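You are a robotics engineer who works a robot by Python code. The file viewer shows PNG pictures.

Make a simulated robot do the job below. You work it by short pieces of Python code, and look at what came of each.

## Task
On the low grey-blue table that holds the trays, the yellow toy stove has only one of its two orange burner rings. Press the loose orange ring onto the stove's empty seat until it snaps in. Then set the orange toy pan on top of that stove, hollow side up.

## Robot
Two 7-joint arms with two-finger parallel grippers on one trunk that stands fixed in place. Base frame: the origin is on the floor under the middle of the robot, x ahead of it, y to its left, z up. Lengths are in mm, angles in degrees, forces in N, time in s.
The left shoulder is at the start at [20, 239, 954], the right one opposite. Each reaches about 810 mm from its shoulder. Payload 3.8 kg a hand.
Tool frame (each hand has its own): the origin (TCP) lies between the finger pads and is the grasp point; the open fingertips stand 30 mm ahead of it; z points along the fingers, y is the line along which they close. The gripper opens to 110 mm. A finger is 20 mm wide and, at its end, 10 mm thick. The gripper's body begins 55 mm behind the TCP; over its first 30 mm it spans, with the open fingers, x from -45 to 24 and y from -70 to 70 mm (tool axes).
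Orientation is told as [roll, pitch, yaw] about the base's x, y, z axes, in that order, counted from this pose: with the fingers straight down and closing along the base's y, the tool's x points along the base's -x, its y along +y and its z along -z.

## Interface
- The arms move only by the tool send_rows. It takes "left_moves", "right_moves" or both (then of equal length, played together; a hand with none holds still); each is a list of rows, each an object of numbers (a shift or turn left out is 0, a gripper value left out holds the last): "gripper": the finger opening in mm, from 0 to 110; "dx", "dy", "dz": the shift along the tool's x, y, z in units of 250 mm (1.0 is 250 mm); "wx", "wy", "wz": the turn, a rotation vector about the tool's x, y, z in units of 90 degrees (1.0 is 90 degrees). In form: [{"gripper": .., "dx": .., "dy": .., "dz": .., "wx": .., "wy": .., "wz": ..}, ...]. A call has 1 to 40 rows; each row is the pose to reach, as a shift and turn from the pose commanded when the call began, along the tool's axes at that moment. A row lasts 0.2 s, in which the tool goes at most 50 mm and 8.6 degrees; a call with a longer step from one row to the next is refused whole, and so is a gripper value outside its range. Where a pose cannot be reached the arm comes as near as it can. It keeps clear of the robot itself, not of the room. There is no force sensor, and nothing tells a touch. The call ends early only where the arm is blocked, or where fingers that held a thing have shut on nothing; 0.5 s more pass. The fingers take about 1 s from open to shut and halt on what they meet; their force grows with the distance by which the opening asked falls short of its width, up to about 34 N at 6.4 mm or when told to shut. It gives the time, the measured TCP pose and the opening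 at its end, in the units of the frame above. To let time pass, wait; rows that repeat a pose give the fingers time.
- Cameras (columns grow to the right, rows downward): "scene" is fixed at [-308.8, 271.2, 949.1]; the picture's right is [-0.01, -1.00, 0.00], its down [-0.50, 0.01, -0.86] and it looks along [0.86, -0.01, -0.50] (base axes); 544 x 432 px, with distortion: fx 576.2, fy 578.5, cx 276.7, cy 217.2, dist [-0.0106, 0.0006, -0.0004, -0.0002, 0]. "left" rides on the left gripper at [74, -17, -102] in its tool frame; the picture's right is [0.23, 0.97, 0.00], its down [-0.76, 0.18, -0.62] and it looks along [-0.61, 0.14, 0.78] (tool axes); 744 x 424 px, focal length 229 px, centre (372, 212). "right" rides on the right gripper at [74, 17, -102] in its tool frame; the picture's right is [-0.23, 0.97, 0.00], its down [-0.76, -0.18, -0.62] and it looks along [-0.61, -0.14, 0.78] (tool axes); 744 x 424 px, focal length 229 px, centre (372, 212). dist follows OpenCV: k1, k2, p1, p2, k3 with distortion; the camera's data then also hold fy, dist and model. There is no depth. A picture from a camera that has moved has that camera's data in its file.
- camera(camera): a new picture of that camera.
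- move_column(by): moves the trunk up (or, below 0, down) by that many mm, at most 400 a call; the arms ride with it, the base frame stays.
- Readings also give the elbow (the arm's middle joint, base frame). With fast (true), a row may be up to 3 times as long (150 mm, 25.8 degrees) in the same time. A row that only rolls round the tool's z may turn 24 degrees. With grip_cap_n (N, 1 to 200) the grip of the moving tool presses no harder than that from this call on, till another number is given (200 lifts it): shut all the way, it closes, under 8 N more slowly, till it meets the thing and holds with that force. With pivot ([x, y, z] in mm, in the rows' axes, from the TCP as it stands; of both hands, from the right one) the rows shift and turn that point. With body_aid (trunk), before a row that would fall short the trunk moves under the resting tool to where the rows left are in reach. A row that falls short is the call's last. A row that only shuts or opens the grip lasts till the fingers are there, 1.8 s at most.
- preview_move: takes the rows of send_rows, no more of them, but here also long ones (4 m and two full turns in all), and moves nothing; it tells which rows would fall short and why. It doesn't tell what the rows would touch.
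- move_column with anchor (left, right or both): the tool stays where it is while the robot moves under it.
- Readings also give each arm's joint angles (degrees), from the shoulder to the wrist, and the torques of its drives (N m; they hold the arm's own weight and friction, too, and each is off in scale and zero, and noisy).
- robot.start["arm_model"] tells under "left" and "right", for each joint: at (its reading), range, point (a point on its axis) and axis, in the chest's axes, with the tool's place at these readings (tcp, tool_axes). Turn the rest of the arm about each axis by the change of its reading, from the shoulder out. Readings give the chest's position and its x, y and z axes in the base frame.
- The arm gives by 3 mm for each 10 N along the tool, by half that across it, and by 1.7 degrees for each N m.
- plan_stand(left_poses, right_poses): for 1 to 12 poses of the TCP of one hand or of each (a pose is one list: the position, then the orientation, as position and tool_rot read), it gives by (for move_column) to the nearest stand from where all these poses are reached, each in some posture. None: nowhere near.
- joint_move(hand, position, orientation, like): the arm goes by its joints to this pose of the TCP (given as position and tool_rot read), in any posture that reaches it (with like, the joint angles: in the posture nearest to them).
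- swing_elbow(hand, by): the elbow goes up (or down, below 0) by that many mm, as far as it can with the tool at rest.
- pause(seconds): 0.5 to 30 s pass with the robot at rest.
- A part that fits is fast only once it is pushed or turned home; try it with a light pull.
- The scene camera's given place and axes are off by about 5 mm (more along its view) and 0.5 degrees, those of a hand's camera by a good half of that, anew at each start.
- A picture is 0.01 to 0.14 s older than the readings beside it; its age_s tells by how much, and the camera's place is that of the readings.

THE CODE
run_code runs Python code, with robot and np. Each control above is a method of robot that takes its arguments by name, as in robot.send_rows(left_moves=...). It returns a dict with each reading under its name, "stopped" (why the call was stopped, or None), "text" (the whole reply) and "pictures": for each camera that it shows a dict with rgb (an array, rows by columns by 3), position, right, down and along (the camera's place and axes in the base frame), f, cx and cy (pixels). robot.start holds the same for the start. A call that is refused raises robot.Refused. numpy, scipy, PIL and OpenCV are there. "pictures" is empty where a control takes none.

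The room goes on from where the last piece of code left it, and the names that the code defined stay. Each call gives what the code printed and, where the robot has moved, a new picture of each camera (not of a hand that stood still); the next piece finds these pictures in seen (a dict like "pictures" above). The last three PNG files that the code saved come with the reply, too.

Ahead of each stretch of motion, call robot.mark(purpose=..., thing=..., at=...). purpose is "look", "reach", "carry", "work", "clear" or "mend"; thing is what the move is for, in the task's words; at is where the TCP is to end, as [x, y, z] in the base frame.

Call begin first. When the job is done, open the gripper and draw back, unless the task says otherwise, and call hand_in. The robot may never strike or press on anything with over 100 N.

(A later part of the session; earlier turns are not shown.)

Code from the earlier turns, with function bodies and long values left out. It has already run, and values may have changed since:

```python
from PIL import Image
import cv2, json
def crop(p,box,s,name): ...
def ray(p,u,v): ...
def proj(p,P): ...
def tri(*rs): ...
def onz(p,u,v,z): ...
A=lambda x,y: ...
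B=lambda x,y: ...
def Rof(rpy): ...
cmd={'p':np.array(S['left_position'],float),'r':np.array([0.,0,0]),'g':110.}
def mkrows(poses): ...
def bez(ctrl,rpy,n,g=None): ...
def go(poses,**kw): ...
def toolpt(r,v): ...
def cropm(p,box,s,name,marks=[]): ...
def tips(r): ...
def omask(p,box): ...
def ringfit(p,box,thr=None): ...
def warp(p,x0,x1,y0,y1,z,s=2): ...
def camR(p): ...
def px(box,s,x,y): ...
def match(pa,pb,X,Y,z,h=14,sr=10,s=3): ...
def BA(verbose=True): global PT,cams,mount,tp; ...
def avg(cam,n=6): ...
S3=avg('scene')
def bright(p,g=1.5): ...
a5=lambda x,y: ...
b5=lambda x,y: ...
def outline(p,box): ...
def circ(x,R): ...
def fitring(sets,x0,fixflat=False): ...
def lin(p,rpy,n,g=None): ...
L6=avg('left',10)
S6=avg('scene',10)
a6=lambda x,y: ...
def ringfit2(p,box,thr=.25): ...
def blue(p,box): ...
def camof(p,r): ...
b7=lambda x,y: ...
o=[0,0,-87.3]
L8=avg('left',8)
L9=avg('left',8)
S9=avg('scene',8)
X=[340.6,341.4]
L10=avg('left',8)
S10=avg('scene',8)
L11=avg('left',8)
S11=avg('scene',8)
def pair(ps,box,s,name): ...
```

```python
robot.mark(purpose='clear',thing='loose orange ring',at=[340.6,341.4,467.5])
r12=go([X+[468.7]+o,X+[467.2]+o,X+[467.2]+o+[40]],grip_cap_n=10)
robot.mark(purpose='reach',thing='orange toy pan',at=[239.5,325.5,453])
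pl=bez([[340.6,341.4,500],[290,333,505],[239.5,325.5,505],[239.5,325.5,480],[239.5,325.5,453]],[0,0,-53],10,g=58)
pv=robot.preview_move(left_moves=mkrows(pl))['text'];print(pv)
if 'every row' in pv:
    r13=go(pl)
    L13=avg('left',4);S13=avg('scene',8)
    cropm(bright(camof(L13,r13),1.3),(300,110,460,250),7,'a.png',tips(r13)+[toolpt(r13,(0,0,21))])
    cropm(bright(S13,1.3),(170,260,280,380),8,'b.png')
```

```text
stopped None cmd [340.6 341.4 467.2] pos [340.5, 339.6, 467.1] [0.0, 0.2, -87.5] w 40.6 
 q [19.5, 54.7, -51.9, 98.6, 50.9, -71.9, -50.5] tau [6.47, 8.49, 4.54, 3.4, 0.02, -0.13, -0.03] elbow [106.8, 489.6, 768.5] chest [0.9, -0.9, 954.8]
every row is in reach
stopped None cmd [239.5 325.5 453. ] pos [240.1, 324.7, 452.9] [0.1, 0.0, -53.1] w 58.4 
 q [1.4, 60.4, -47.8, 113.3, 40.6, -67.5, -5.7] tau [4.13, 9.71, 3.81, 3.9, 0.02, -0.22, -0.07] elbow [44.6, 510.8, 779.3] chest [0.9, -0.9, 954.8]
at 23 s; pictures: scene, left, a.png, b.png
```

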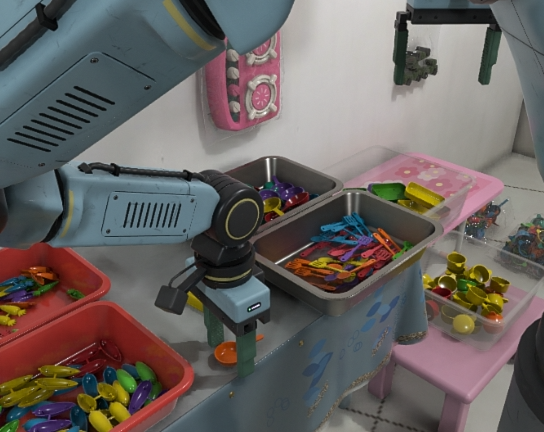

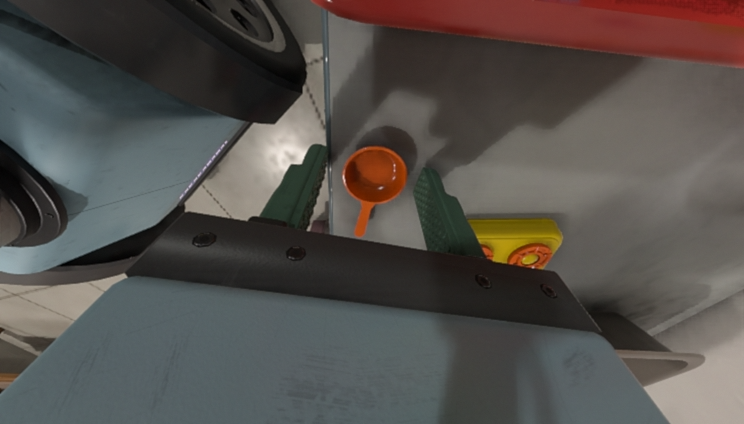

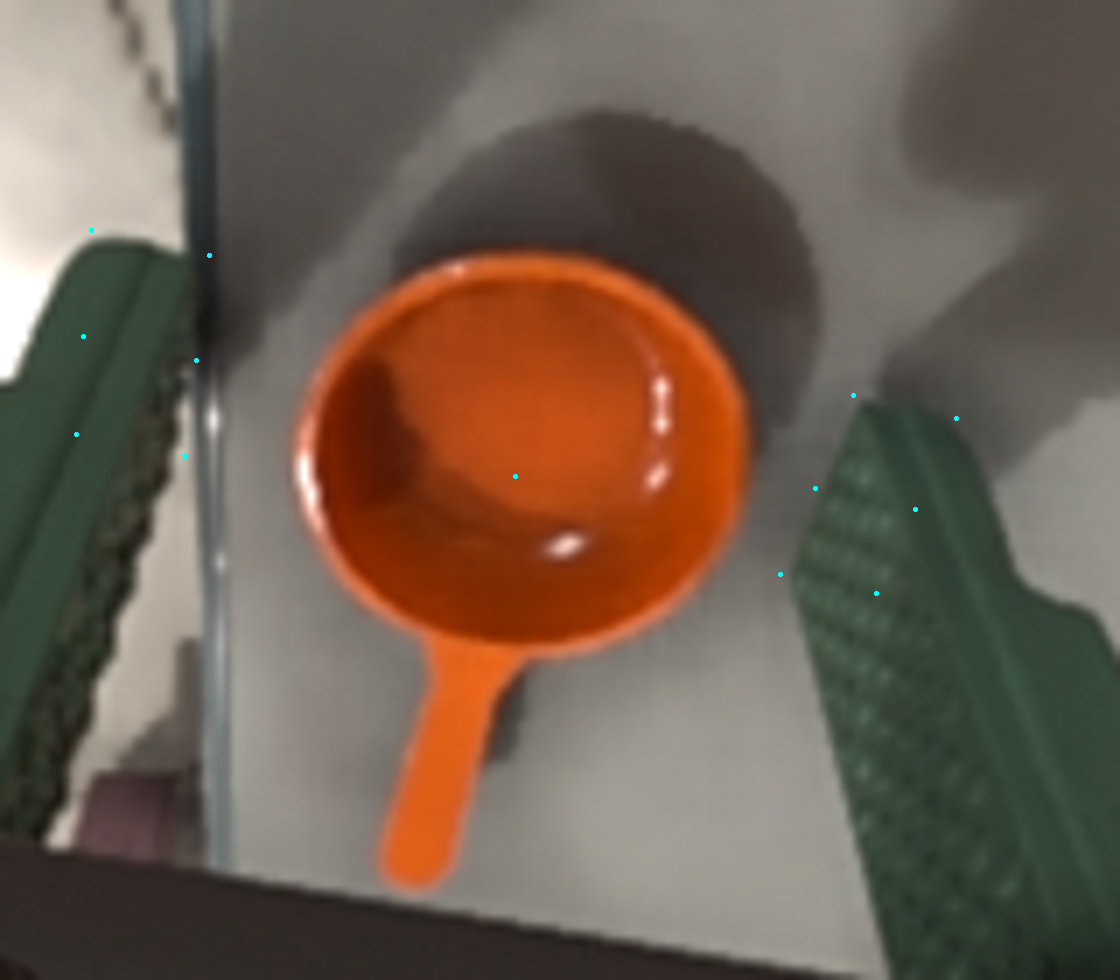

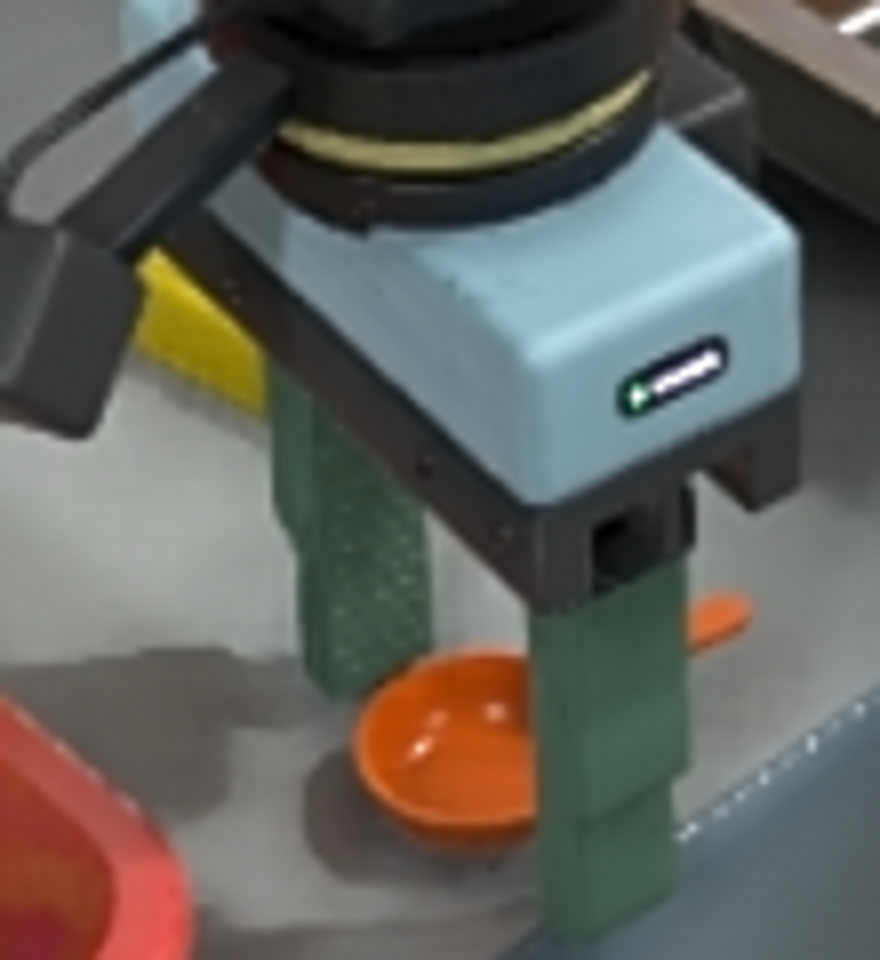

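```python
r14=go([[239.5,325.5,453,0,0,-53,30]],grip_cap_n=10)
L14=avg('left',4)
cropm(bright(camof(L14,r14),1.3),(300,110,460,250),7,'a.png',tips(r14)+[toolpt(r14,(0,0,21))])
ims=[]
for c in(cams['L0'],cams['L5'],dict(cams['S'],rgb=S3['rgb'])):
    w=warp(bright(c,1.3),280,460,220,400,480,3).copy(); cv2.circle(w,(int((400-298)*3),int((460-373)*3)),4,(0,255,255),-1); ims.append(w)
Image.fromarray(np.hstack(ims)).save('c.png')
```

```text
stopped None cmd [239.5 325.5 453. ] pos [240.0, 324.6, 452.8] [0.1, 0.0, -53.1] w 39.0 
 q [1.4, 60.4, -47.8, 113.3, 40.6, -67.5, -5.7] tau [3.82, 9.15, 3.78, 3.66, -0.01, -0.14, -0.05] elbow [44.6, 510.8, 779.3] chest [0.9, -0.9, 954.8]
at 25 s; pictures: scene, left, a.png, c.png
```

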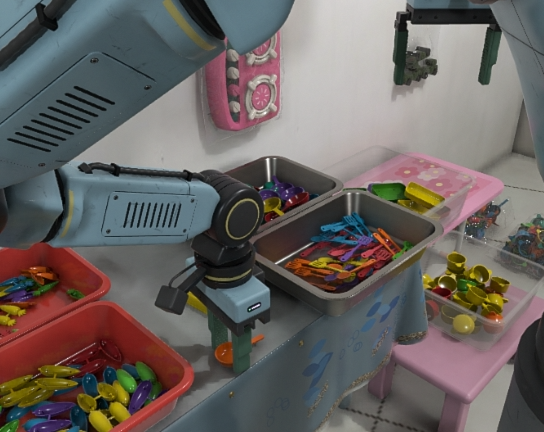

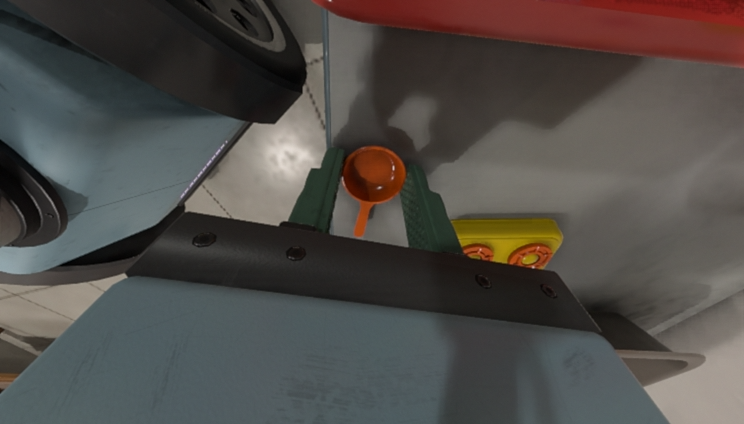

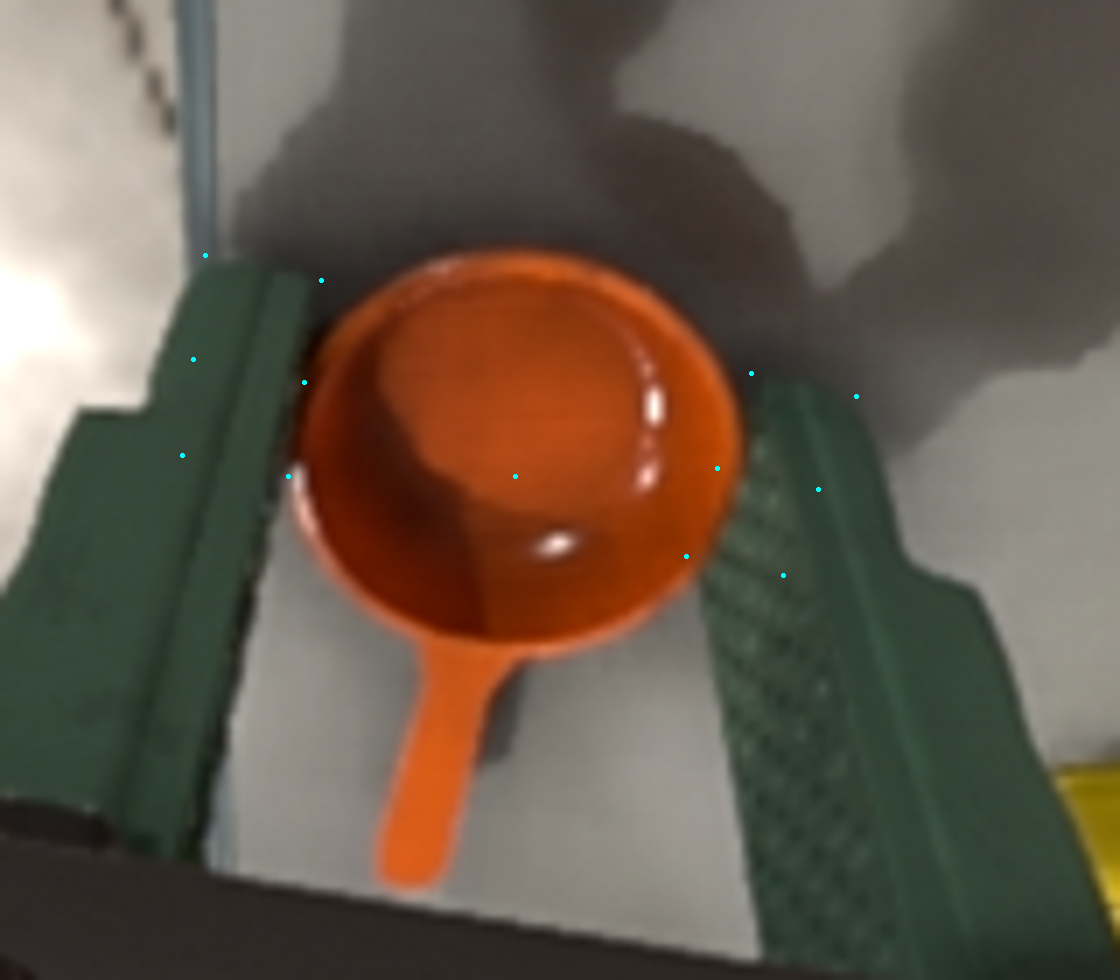

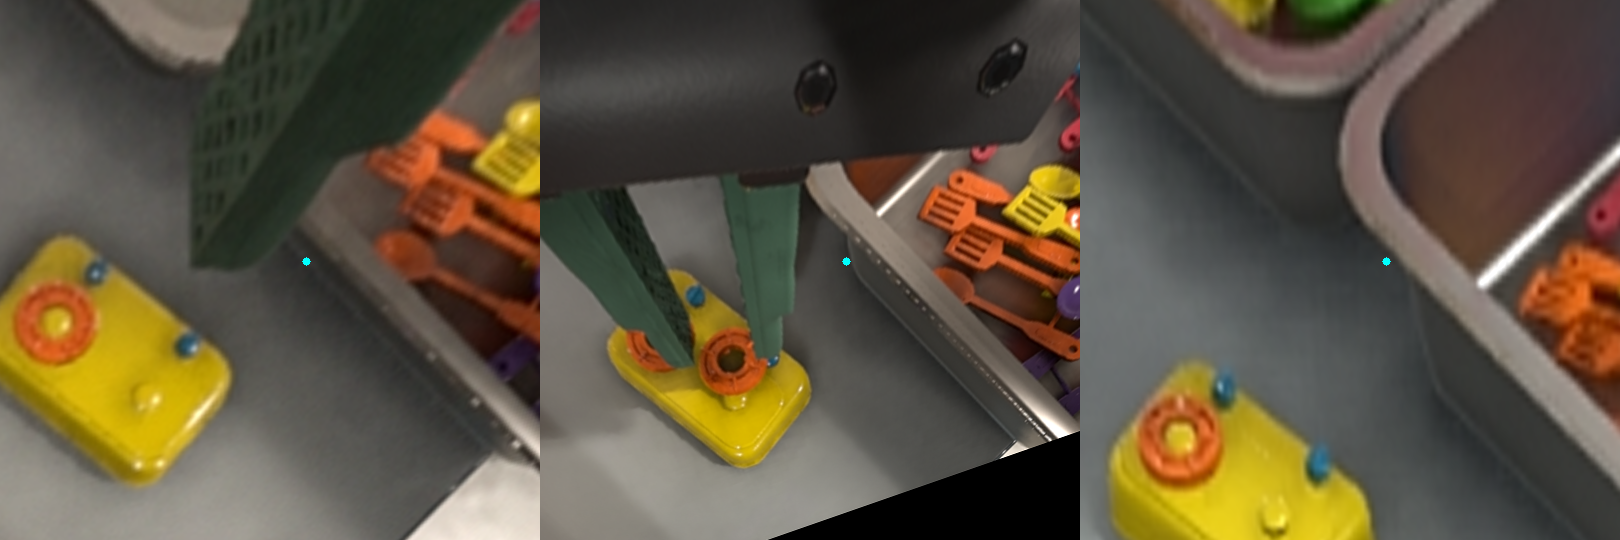

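```python
robot.mark(purpose='carry',thing='orange toy pan',at=[340.6,340,474])
pl=bez([[241,326,495],[290,335,498],[340.6,340,496],[340.6,340,484],[340.6,340,474.2]],[0,0,-78],10)
print(np.array([p[:3] for p in pl]))
r15=go(pl)
L15=avg('left',6);S15=avg('scene',8)
cropm(bright(camof(L15,r15),1.3),(300,70,490,250),6,'a.png',[toolpt(r15,(0,0,21))])
cropm(bright(S15,1.3),(175,255,265,330),13,'b.png')
```

```text
[[241.8  325.98 464.93]
 [249.99 327.44 477.  ]
 [265.16 329.9  486.26]
 [285.26 332.92 491.42]
 [306.07 335.8  492.57]
 [323.16 337.98 490.55]
 [334.06 339.28 486.53]
 [339.09 339.84 481.77]
 [340.48 339.99 477.4 ]
 [340.6  340.   474.2 ]]
stopped stopped in row 8 (left hand): the held thing left the tool; the commanded pose is now the measured one cmd [340.6 340.  474.2] pos [333.8, 338.9, 484.3] [0.0, -0.1, -71.7] w 30.1 
 q [17.4, 56.3, -48.6, 103.0, 51.2, -74.4, -34.0] tau [6.26, 9.04, 5.14, 3.24, -0.03, -0.1, -0.05] elbow [98.6, 494.9, 774.3] chest [0.9, -0.9, 954.8]
at 27 s; pictures: scene, left, a.png, b.png
```

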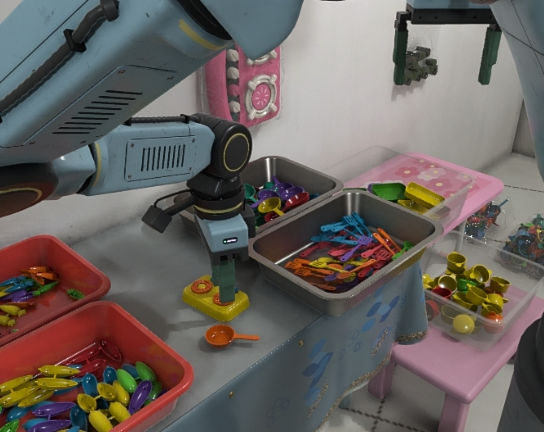

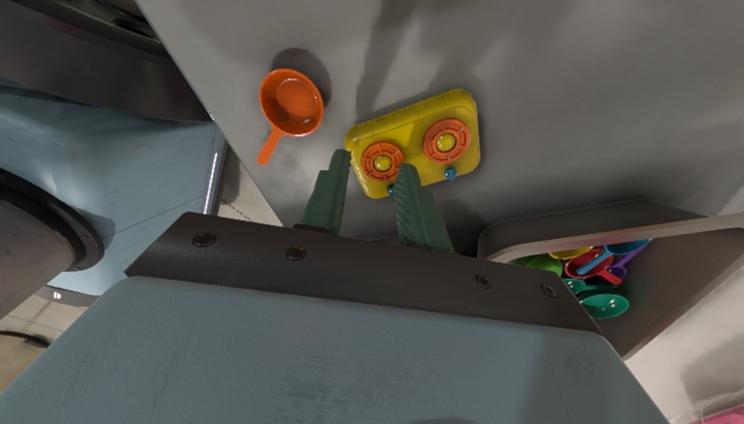

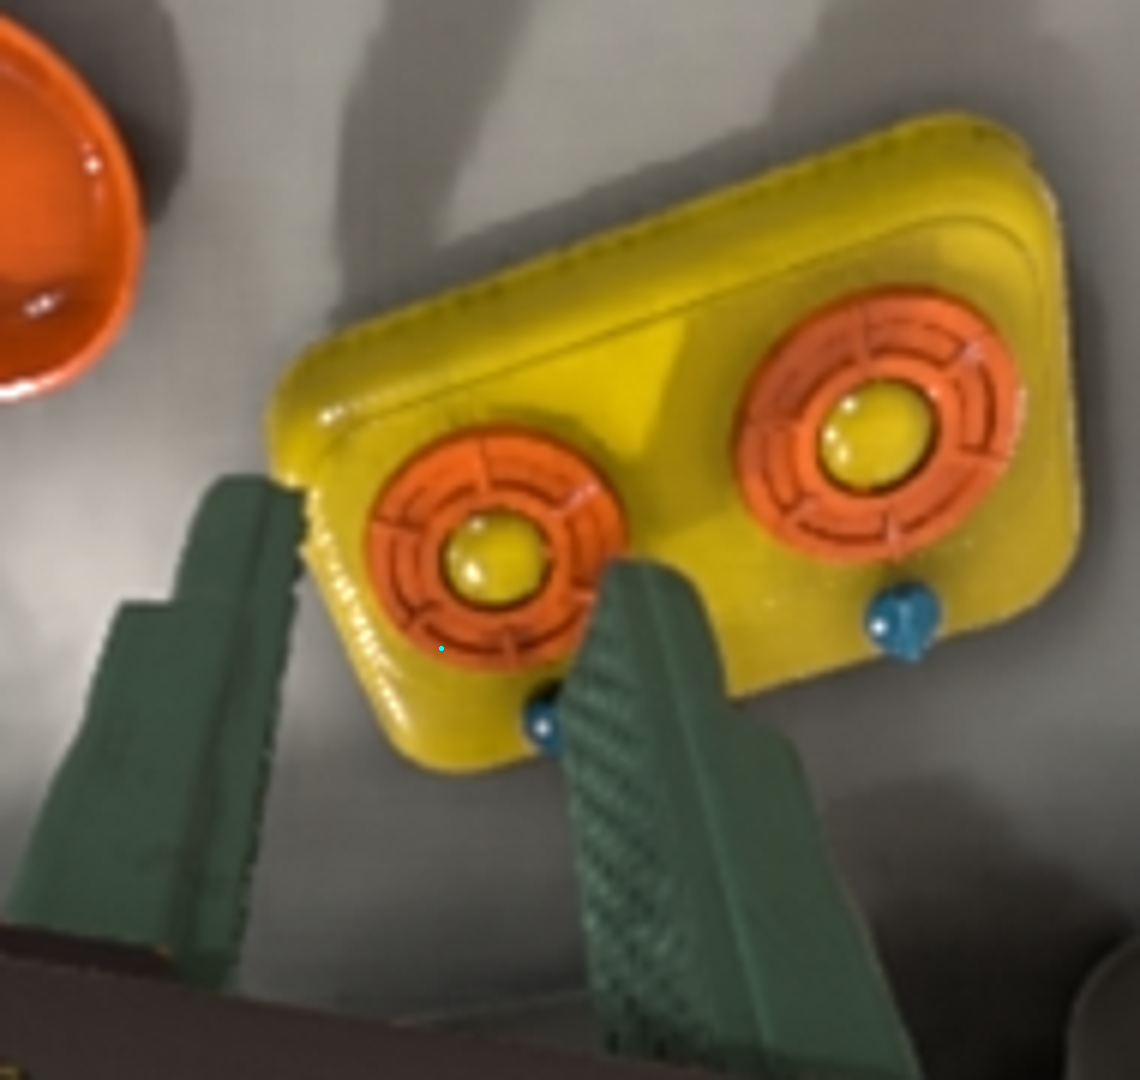

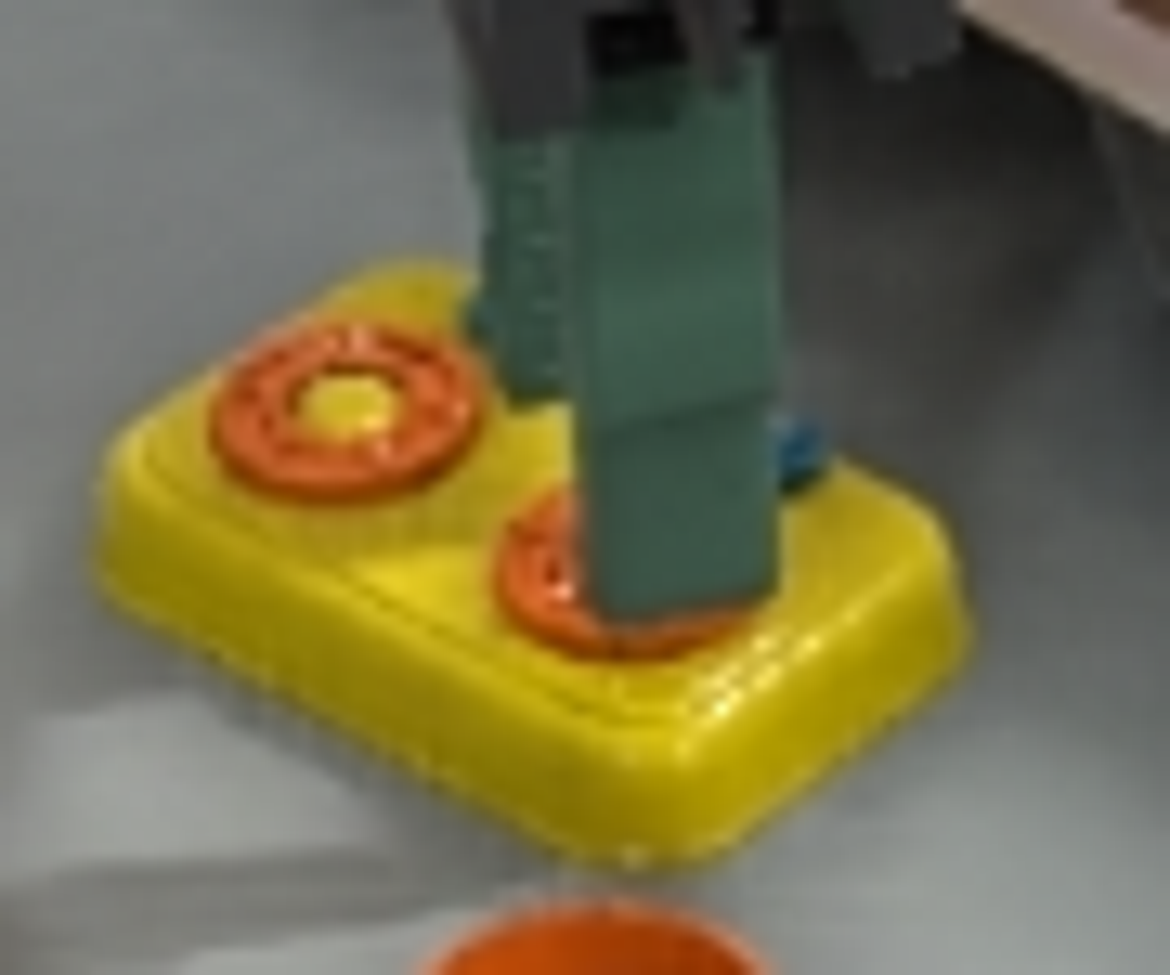

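```python
cmd['p']=np.array(r15['left_position']);cmd['r']=np.array(r15['left_tool_rot'])
C15=camof(L15,r15);CS=dict(cams['S'],rgb=S15['rgb'])
Ws=[warp(bright(c,1.3),220,310,270,370,432,7) for c in(C15,CS)]
Image.fromarray(np.hstack(Ws)).save('c.png')
for w in Ws:
    a=w.astype(float);m=((a[...,0]-a[...,1])/(a[...,0]+a[...,1]+10)>.2)
    for y in(290,295,300,305,310,330,336,342):
        j=int((370-y)*7);ii=np.where(m[:,j])[0]
        if len(ii):print(y,round(310-ii.mean()/7,1),round(len(ii)/7,1),end=' | ')
    print()
e15,c15=ringfit2(L15,(355,110,480,190),.17)
for e in e15[2:]:print(onz(C15,*e[0],440))
```

```text
290 266.4 4.0 | 295 266.6 7.7 | 300 267.3 7.6 | 305 267.9 7.0 | 310 268.5 6.9 | 330 272.5 32.3 | 336 272.4 37.7 | 342 272.7 39.9 | 
290 264.6 4.4 | 295 265.1 9.1 | 300 265.5 8.6 | 305 266.1 8.4 | 310 267.0 9.0 | 330 269.7 37.3 | 336 269.5 44.0 | 342 269.5 44.9 | 
[367.6  374.71 440.  ]
[340.17 340.5  440.  ]
at 27 s; pictures: c.png
```

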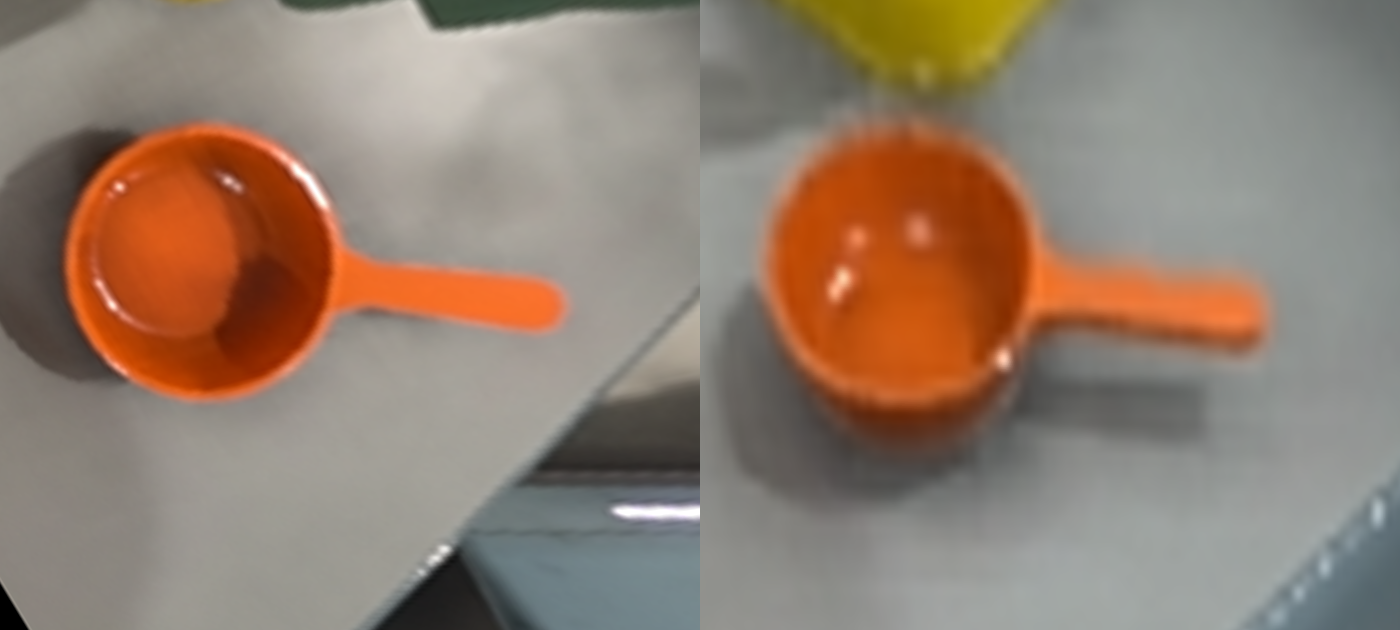

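```python
robot.mark(purpose='mend',thing='orange toy pan',at=[267.5,304.2,452.5])
pl=bez([[285,312,492],[267.5,304.2,490],[267.5,304.2,472],[267.5,304.2,452.5]],[0,0,-97.3],8,g=24)
r16=go(pl)
L16=avg('left',4);C16=camof(L16,r16)
w=warp(bright(C16,1.3),220,310,270,370,432,7);Image.fromarray(w).save('c.png')
a=w.astype(float);m=((a[...,0]-a[...,1])/(a[...,0]+a[...,1]+10)>.2)
yy=r16['left_position'][1];xh=310-np.where(m[:,int((370-yy)*7)])[0].mean()/7;print('handle x',xh)
if r16['stopped'] is None and abs(xh-r16['left_position'][0])<2.5:
    r17=go([pl[-1][:6]+[0]],grip_cap_n=7)
    L17=avg('left',4)
    cropm(bright(camof(L17,r17),1.3),(300,70,460,230),7,'a.png',[toolpt(r17,(37,0,20.5))])
```

```text
stopped None cmd [267.5 304.2 452.5] pos [268.9, 305.7, 452.3] [0.0, 0.0, -97.4] w 24.4 
 q [12.7, 57.4, -56.9, 110.0, 42.6, -69.3, -47.8] tau [4.67, 7.64, 4.01, 3.69, -0.09, -0.05, 0.02] elbow [78.9, 494.3, 769.8] chest [0.9, -0.9, 954.8]
handle x 266.9805194805195
stopped None cmd [267.5 304.2 452.5] pos [268.7, 305.6, 452.0] [0.0, 0.0, -97.4] w 6.3 
 q [12.6, 57.4, -56.9, 110.0, 42.5, -69.2, -47.8] tau [5.01, 8.08, 4.05, 3.73, 0.01, -0.1, -0.04] elbow [78.9, 494.3, 769.8] chest [0.9, -0.9, 954.8]
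at 31 s; pictures: scene, left, c.png, a.png
```

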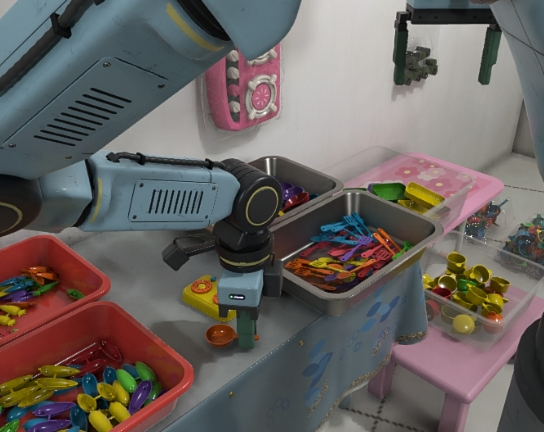

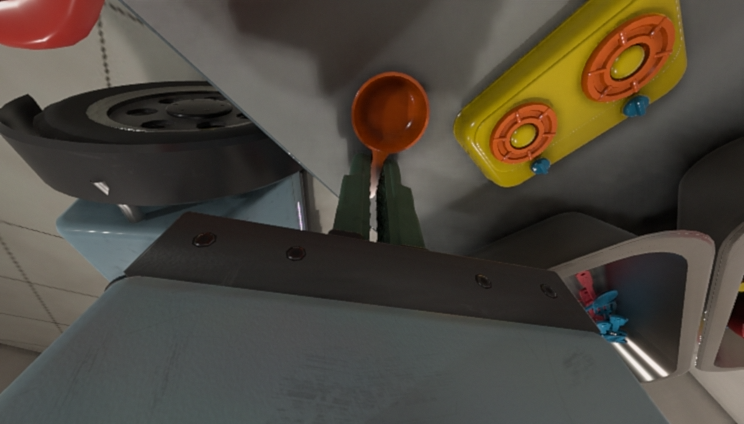

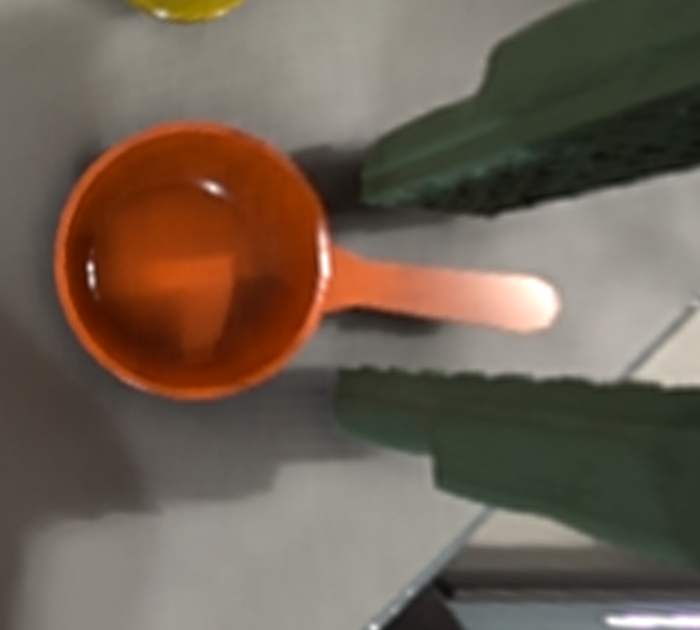

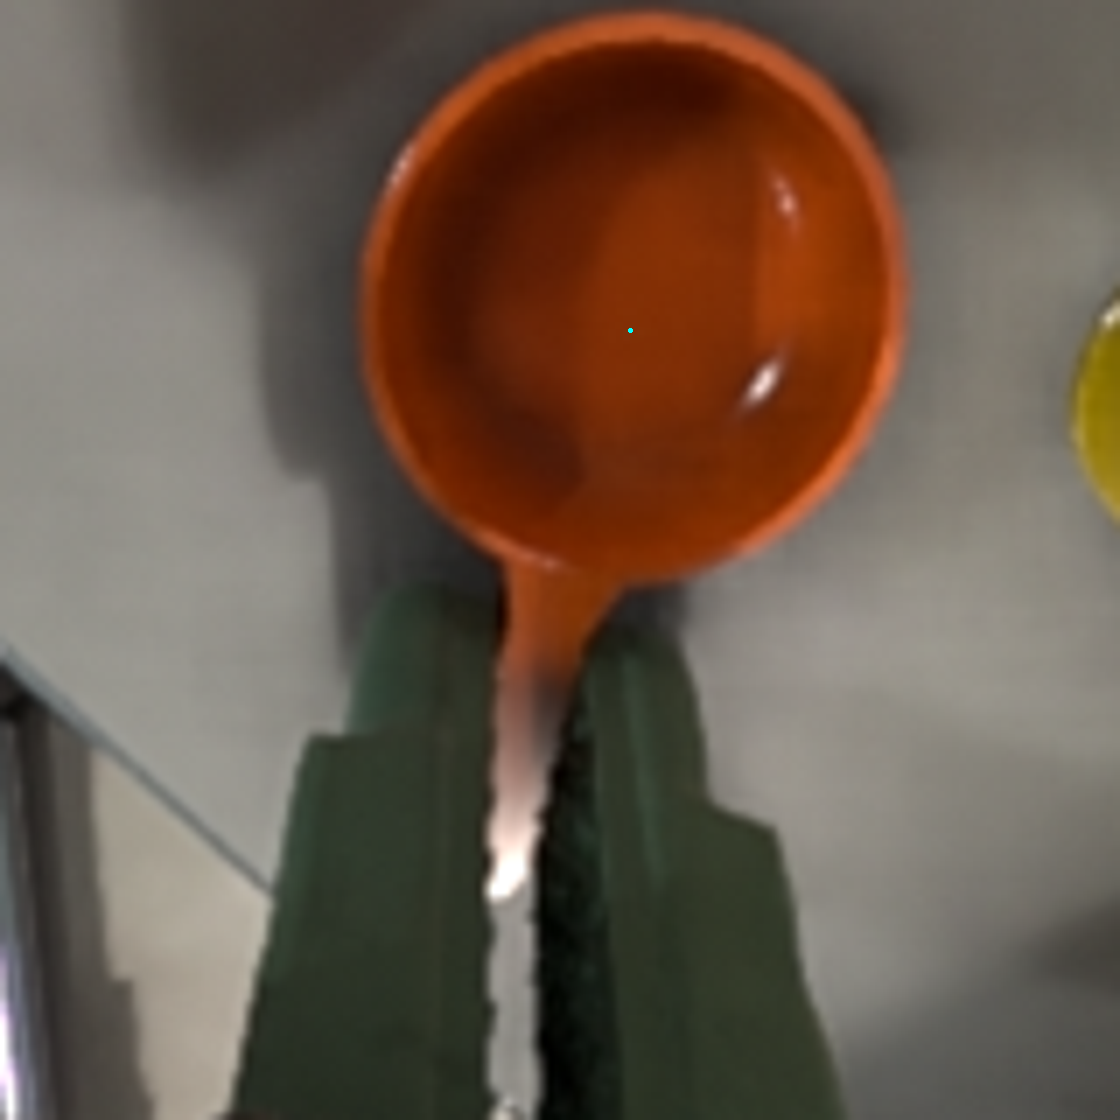

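```python
robot.mark(purpose='carry',thing='orange toy pan',at=[335.5,304.3,473.8])
pl=bez([[268,304.2,492],[300,304.2,493],[335.5,304.3,492],[335.5,304.3,481],[335.5,304.3,473.8]],[0,0,-97.3],9)
r18=go(pl)
L18=avg('left',6);S18=avg('scene',8);C18=camof(L18,r18)
cropm(bright(C18,1.3),(310,0,520,210),5,'a.png',[toolpt(r18,(37,0,20.5))])
cropm(bright(S18,1.3),(175,255,265,330),13,'b.png')
print(ringfit2(L17,(345,65,435,150),.17)[0][0])
Image.fromarray(np.hstack([warp(bright(C18,1.3),300,400,300,400,z,7) for z in(440,453)])).save('c.png')
```

```text
stopped None cmd [335.5 304.3 473.8] pos [336.4, 305.3, 475.2] [0.0, 0.0, -97.4] w 6.3 
 q [21.5, 52.7, -54.9, 102.7, 48.8, -74.9, -54.4] tau [6.62, 7.37, 4.58, 3.28, -0.06, -0.08, -0.07] elbow [116.3, 482.3, 762.6] chest [0.9, -0.9, 954.8]
((389.94061279296875, 111.26526641845703), (78.36528778076172, 82.9718246459961), 36.38493728637695)
at 33 s; pictures: scene, left, a.png, b.png, c.png
```

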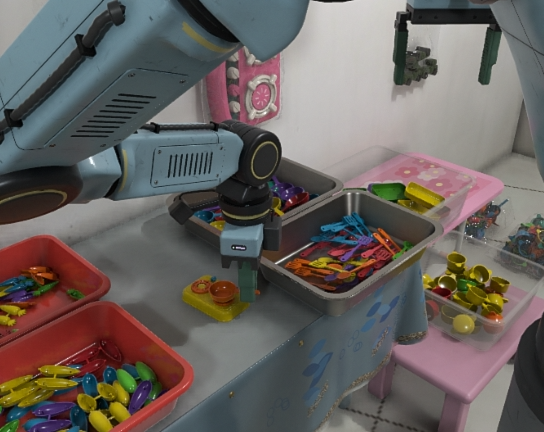

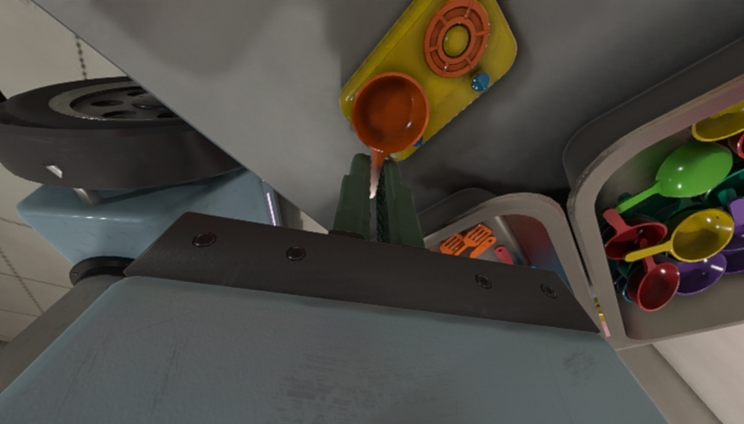

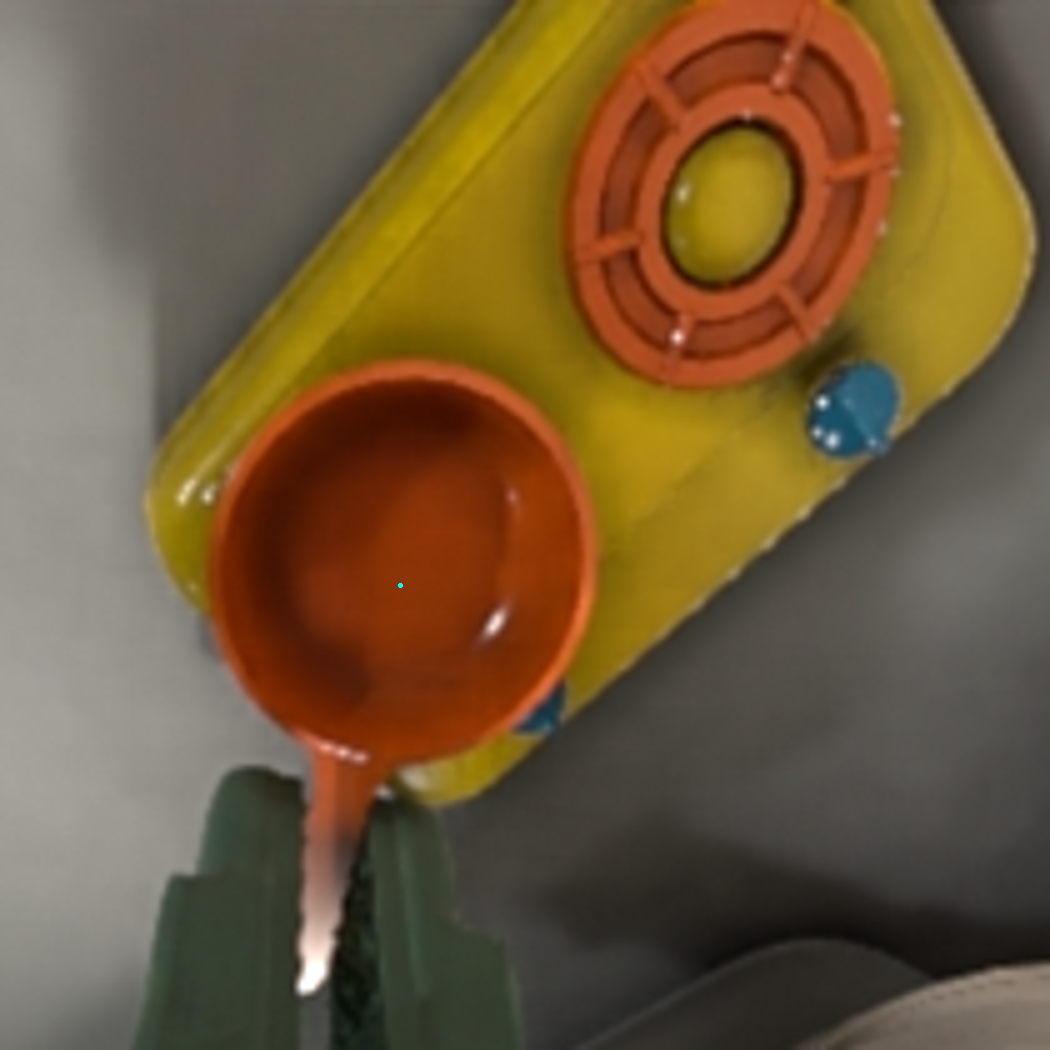

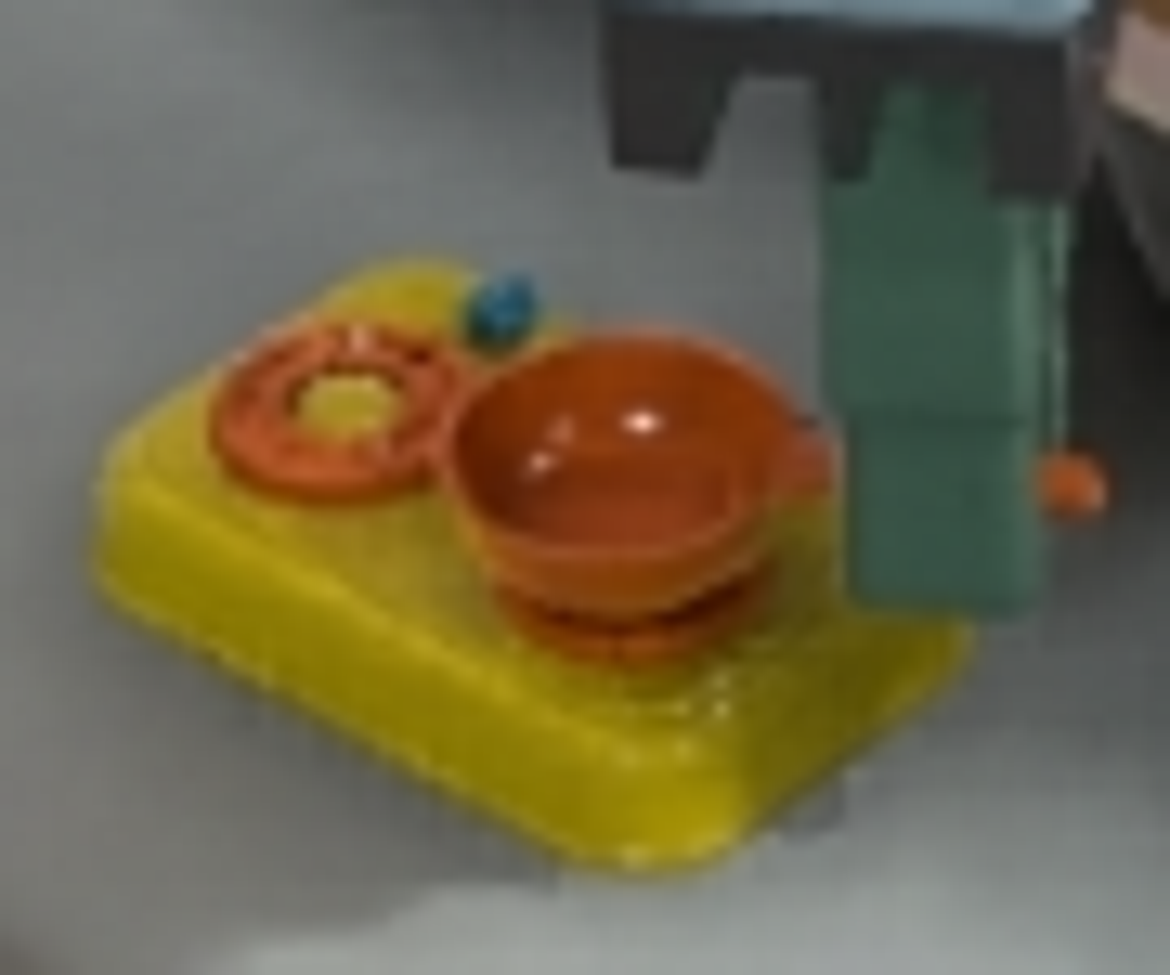

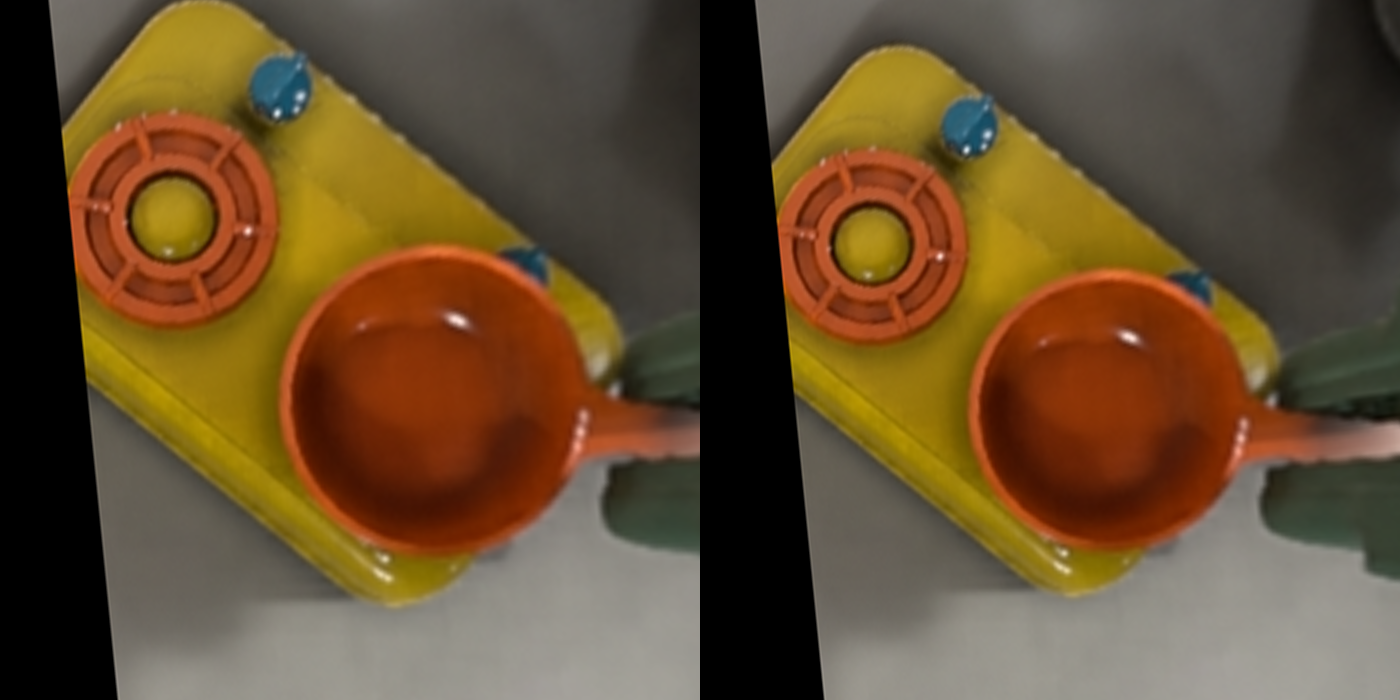

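```python
o=[0,0,-97.3]
r19=go([[335.3,304.2,472.3]+o])
robot.mark(purpose='clear',thing='orange toy pan',at=[325,320,600])
r20=go([[335.3,304.2,472.3]+o+[22]])
r21=go(bez([[335.3,304.2,530],[333,308,565],[325,320,600]],o,6))
L21=avg('left',6);S21=avg('scene',8)
cropm(bright(L21,1.3),(340,0,480,130),8,'a.png')
cropm(bright(S21,1.3),(175,255,265,330),13,'b.png')
```

```text
stopped None cmd [335.3 304.2 472.3] pos [335.4, 304.0, 473.7] [0.0, 0.0, -97.4] w 6.3 
 q [21.5, 52.6, -55.0, 102.4, 48.6, -74.7, -54.5] tau [6.34, 7.22, 4.25, 3.63, -0.06, -0.18, 0.01] elbow [111.4, 481.7, 764.0] chest [0.8, -1.0, 954.8]
stopped None cmd [335.3 304.2 472.3] pos [334.9, 306.0, 471.8] [0.0, 0.0, -97.4] w 22.1 
 q [21.4, 52.5, -55.1, 102.2, 48.5, -74.6, -54.5] tau [6.39, 6.8, 4.74, 3.28, 0.02, -0.09, -0.1] elbow [111.4, 481.7, 764.0] chest [0.9, -0.9, 954.7]
stopped None cmd [325. 320. 600.] pos [325.5, 319.4, 600.5] [0.1, 0.1, -97.4] w 22.1 
 q [26.3, 65.0, -47.8, 121.3, 61.0, -86.5, -49.6] tau [6.25, 7.7, 5.31, 2.36, 0.05, -0.18, -0.06] elbow [105.4, 522.0, 823.2] chest [0.8, -0.9, 954.8]
at 35 s; pictures: scene, left, a.png, b.png
```

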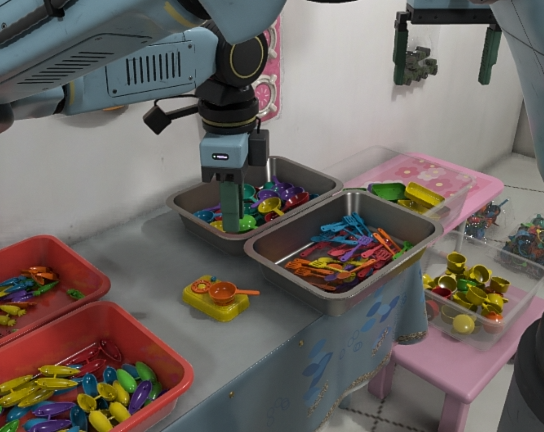

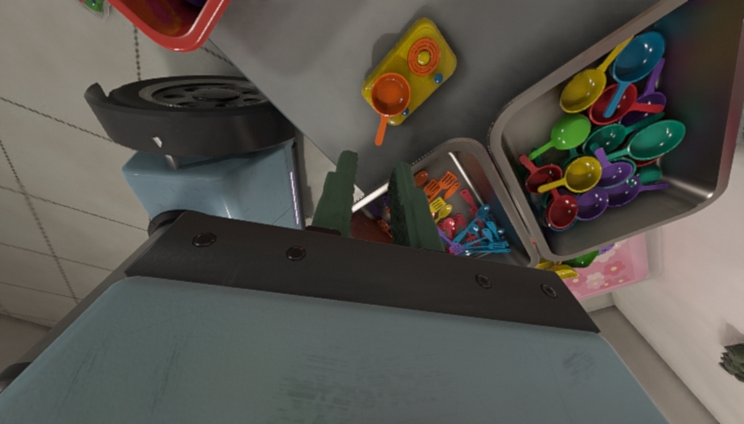

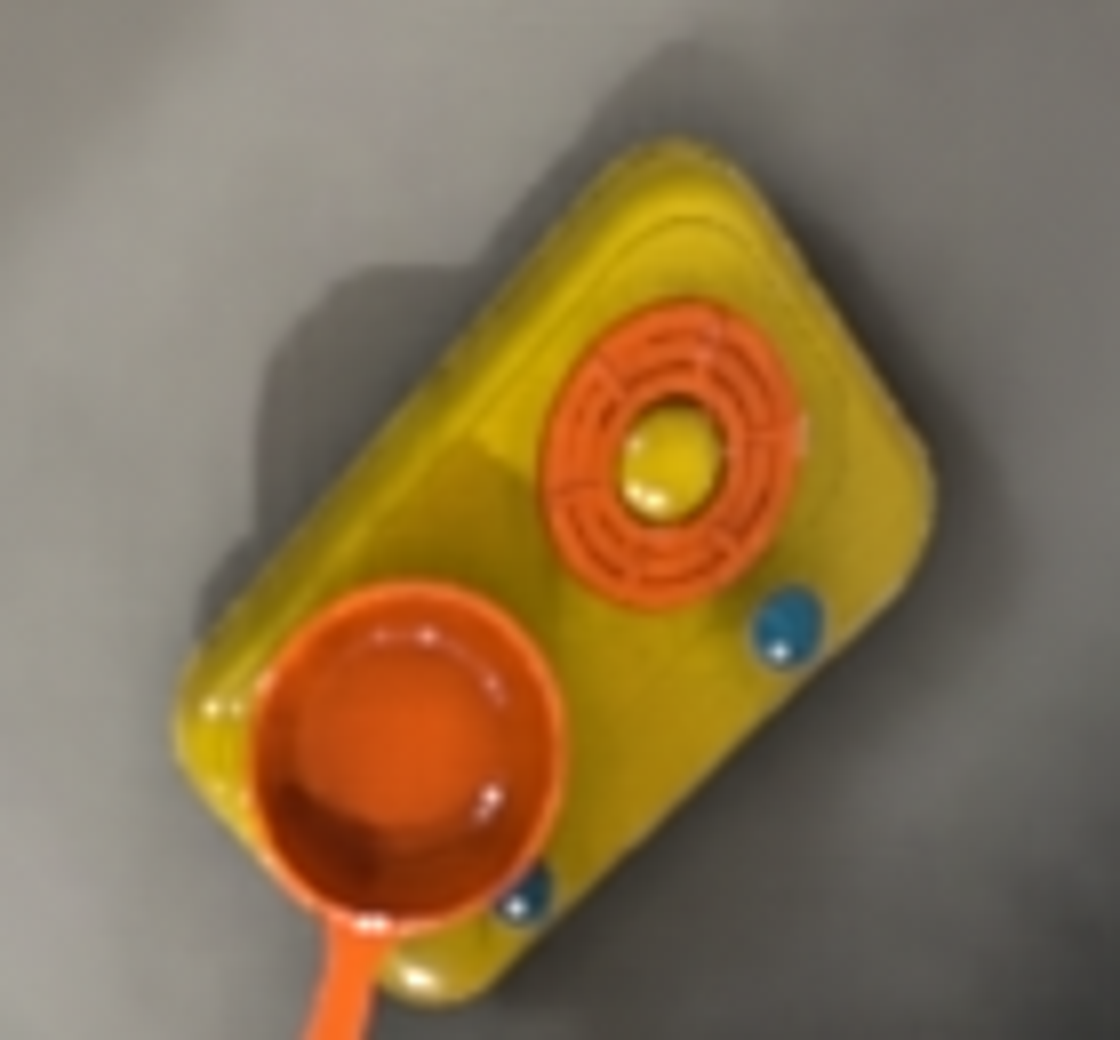

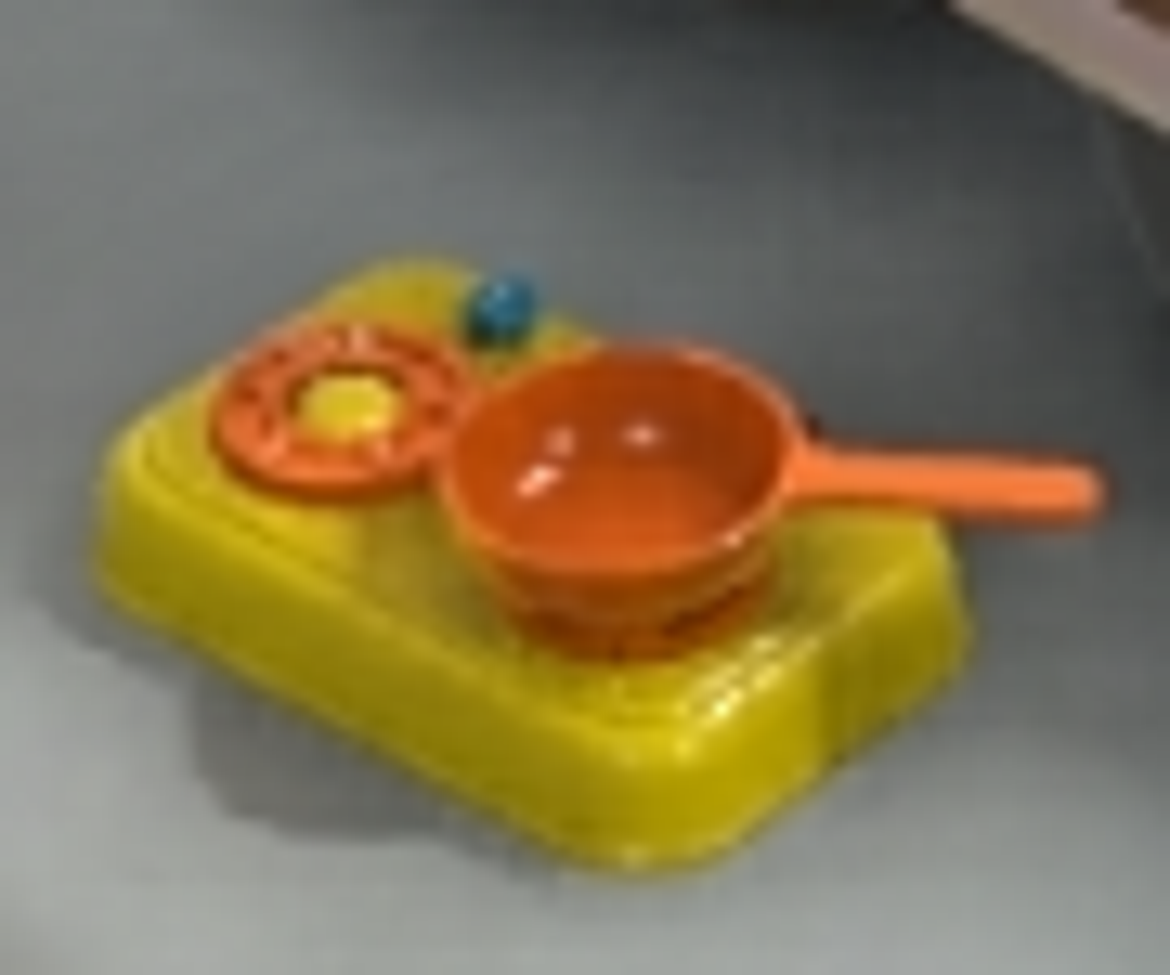

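Request:
hand_in()

```text
Handed in.
```

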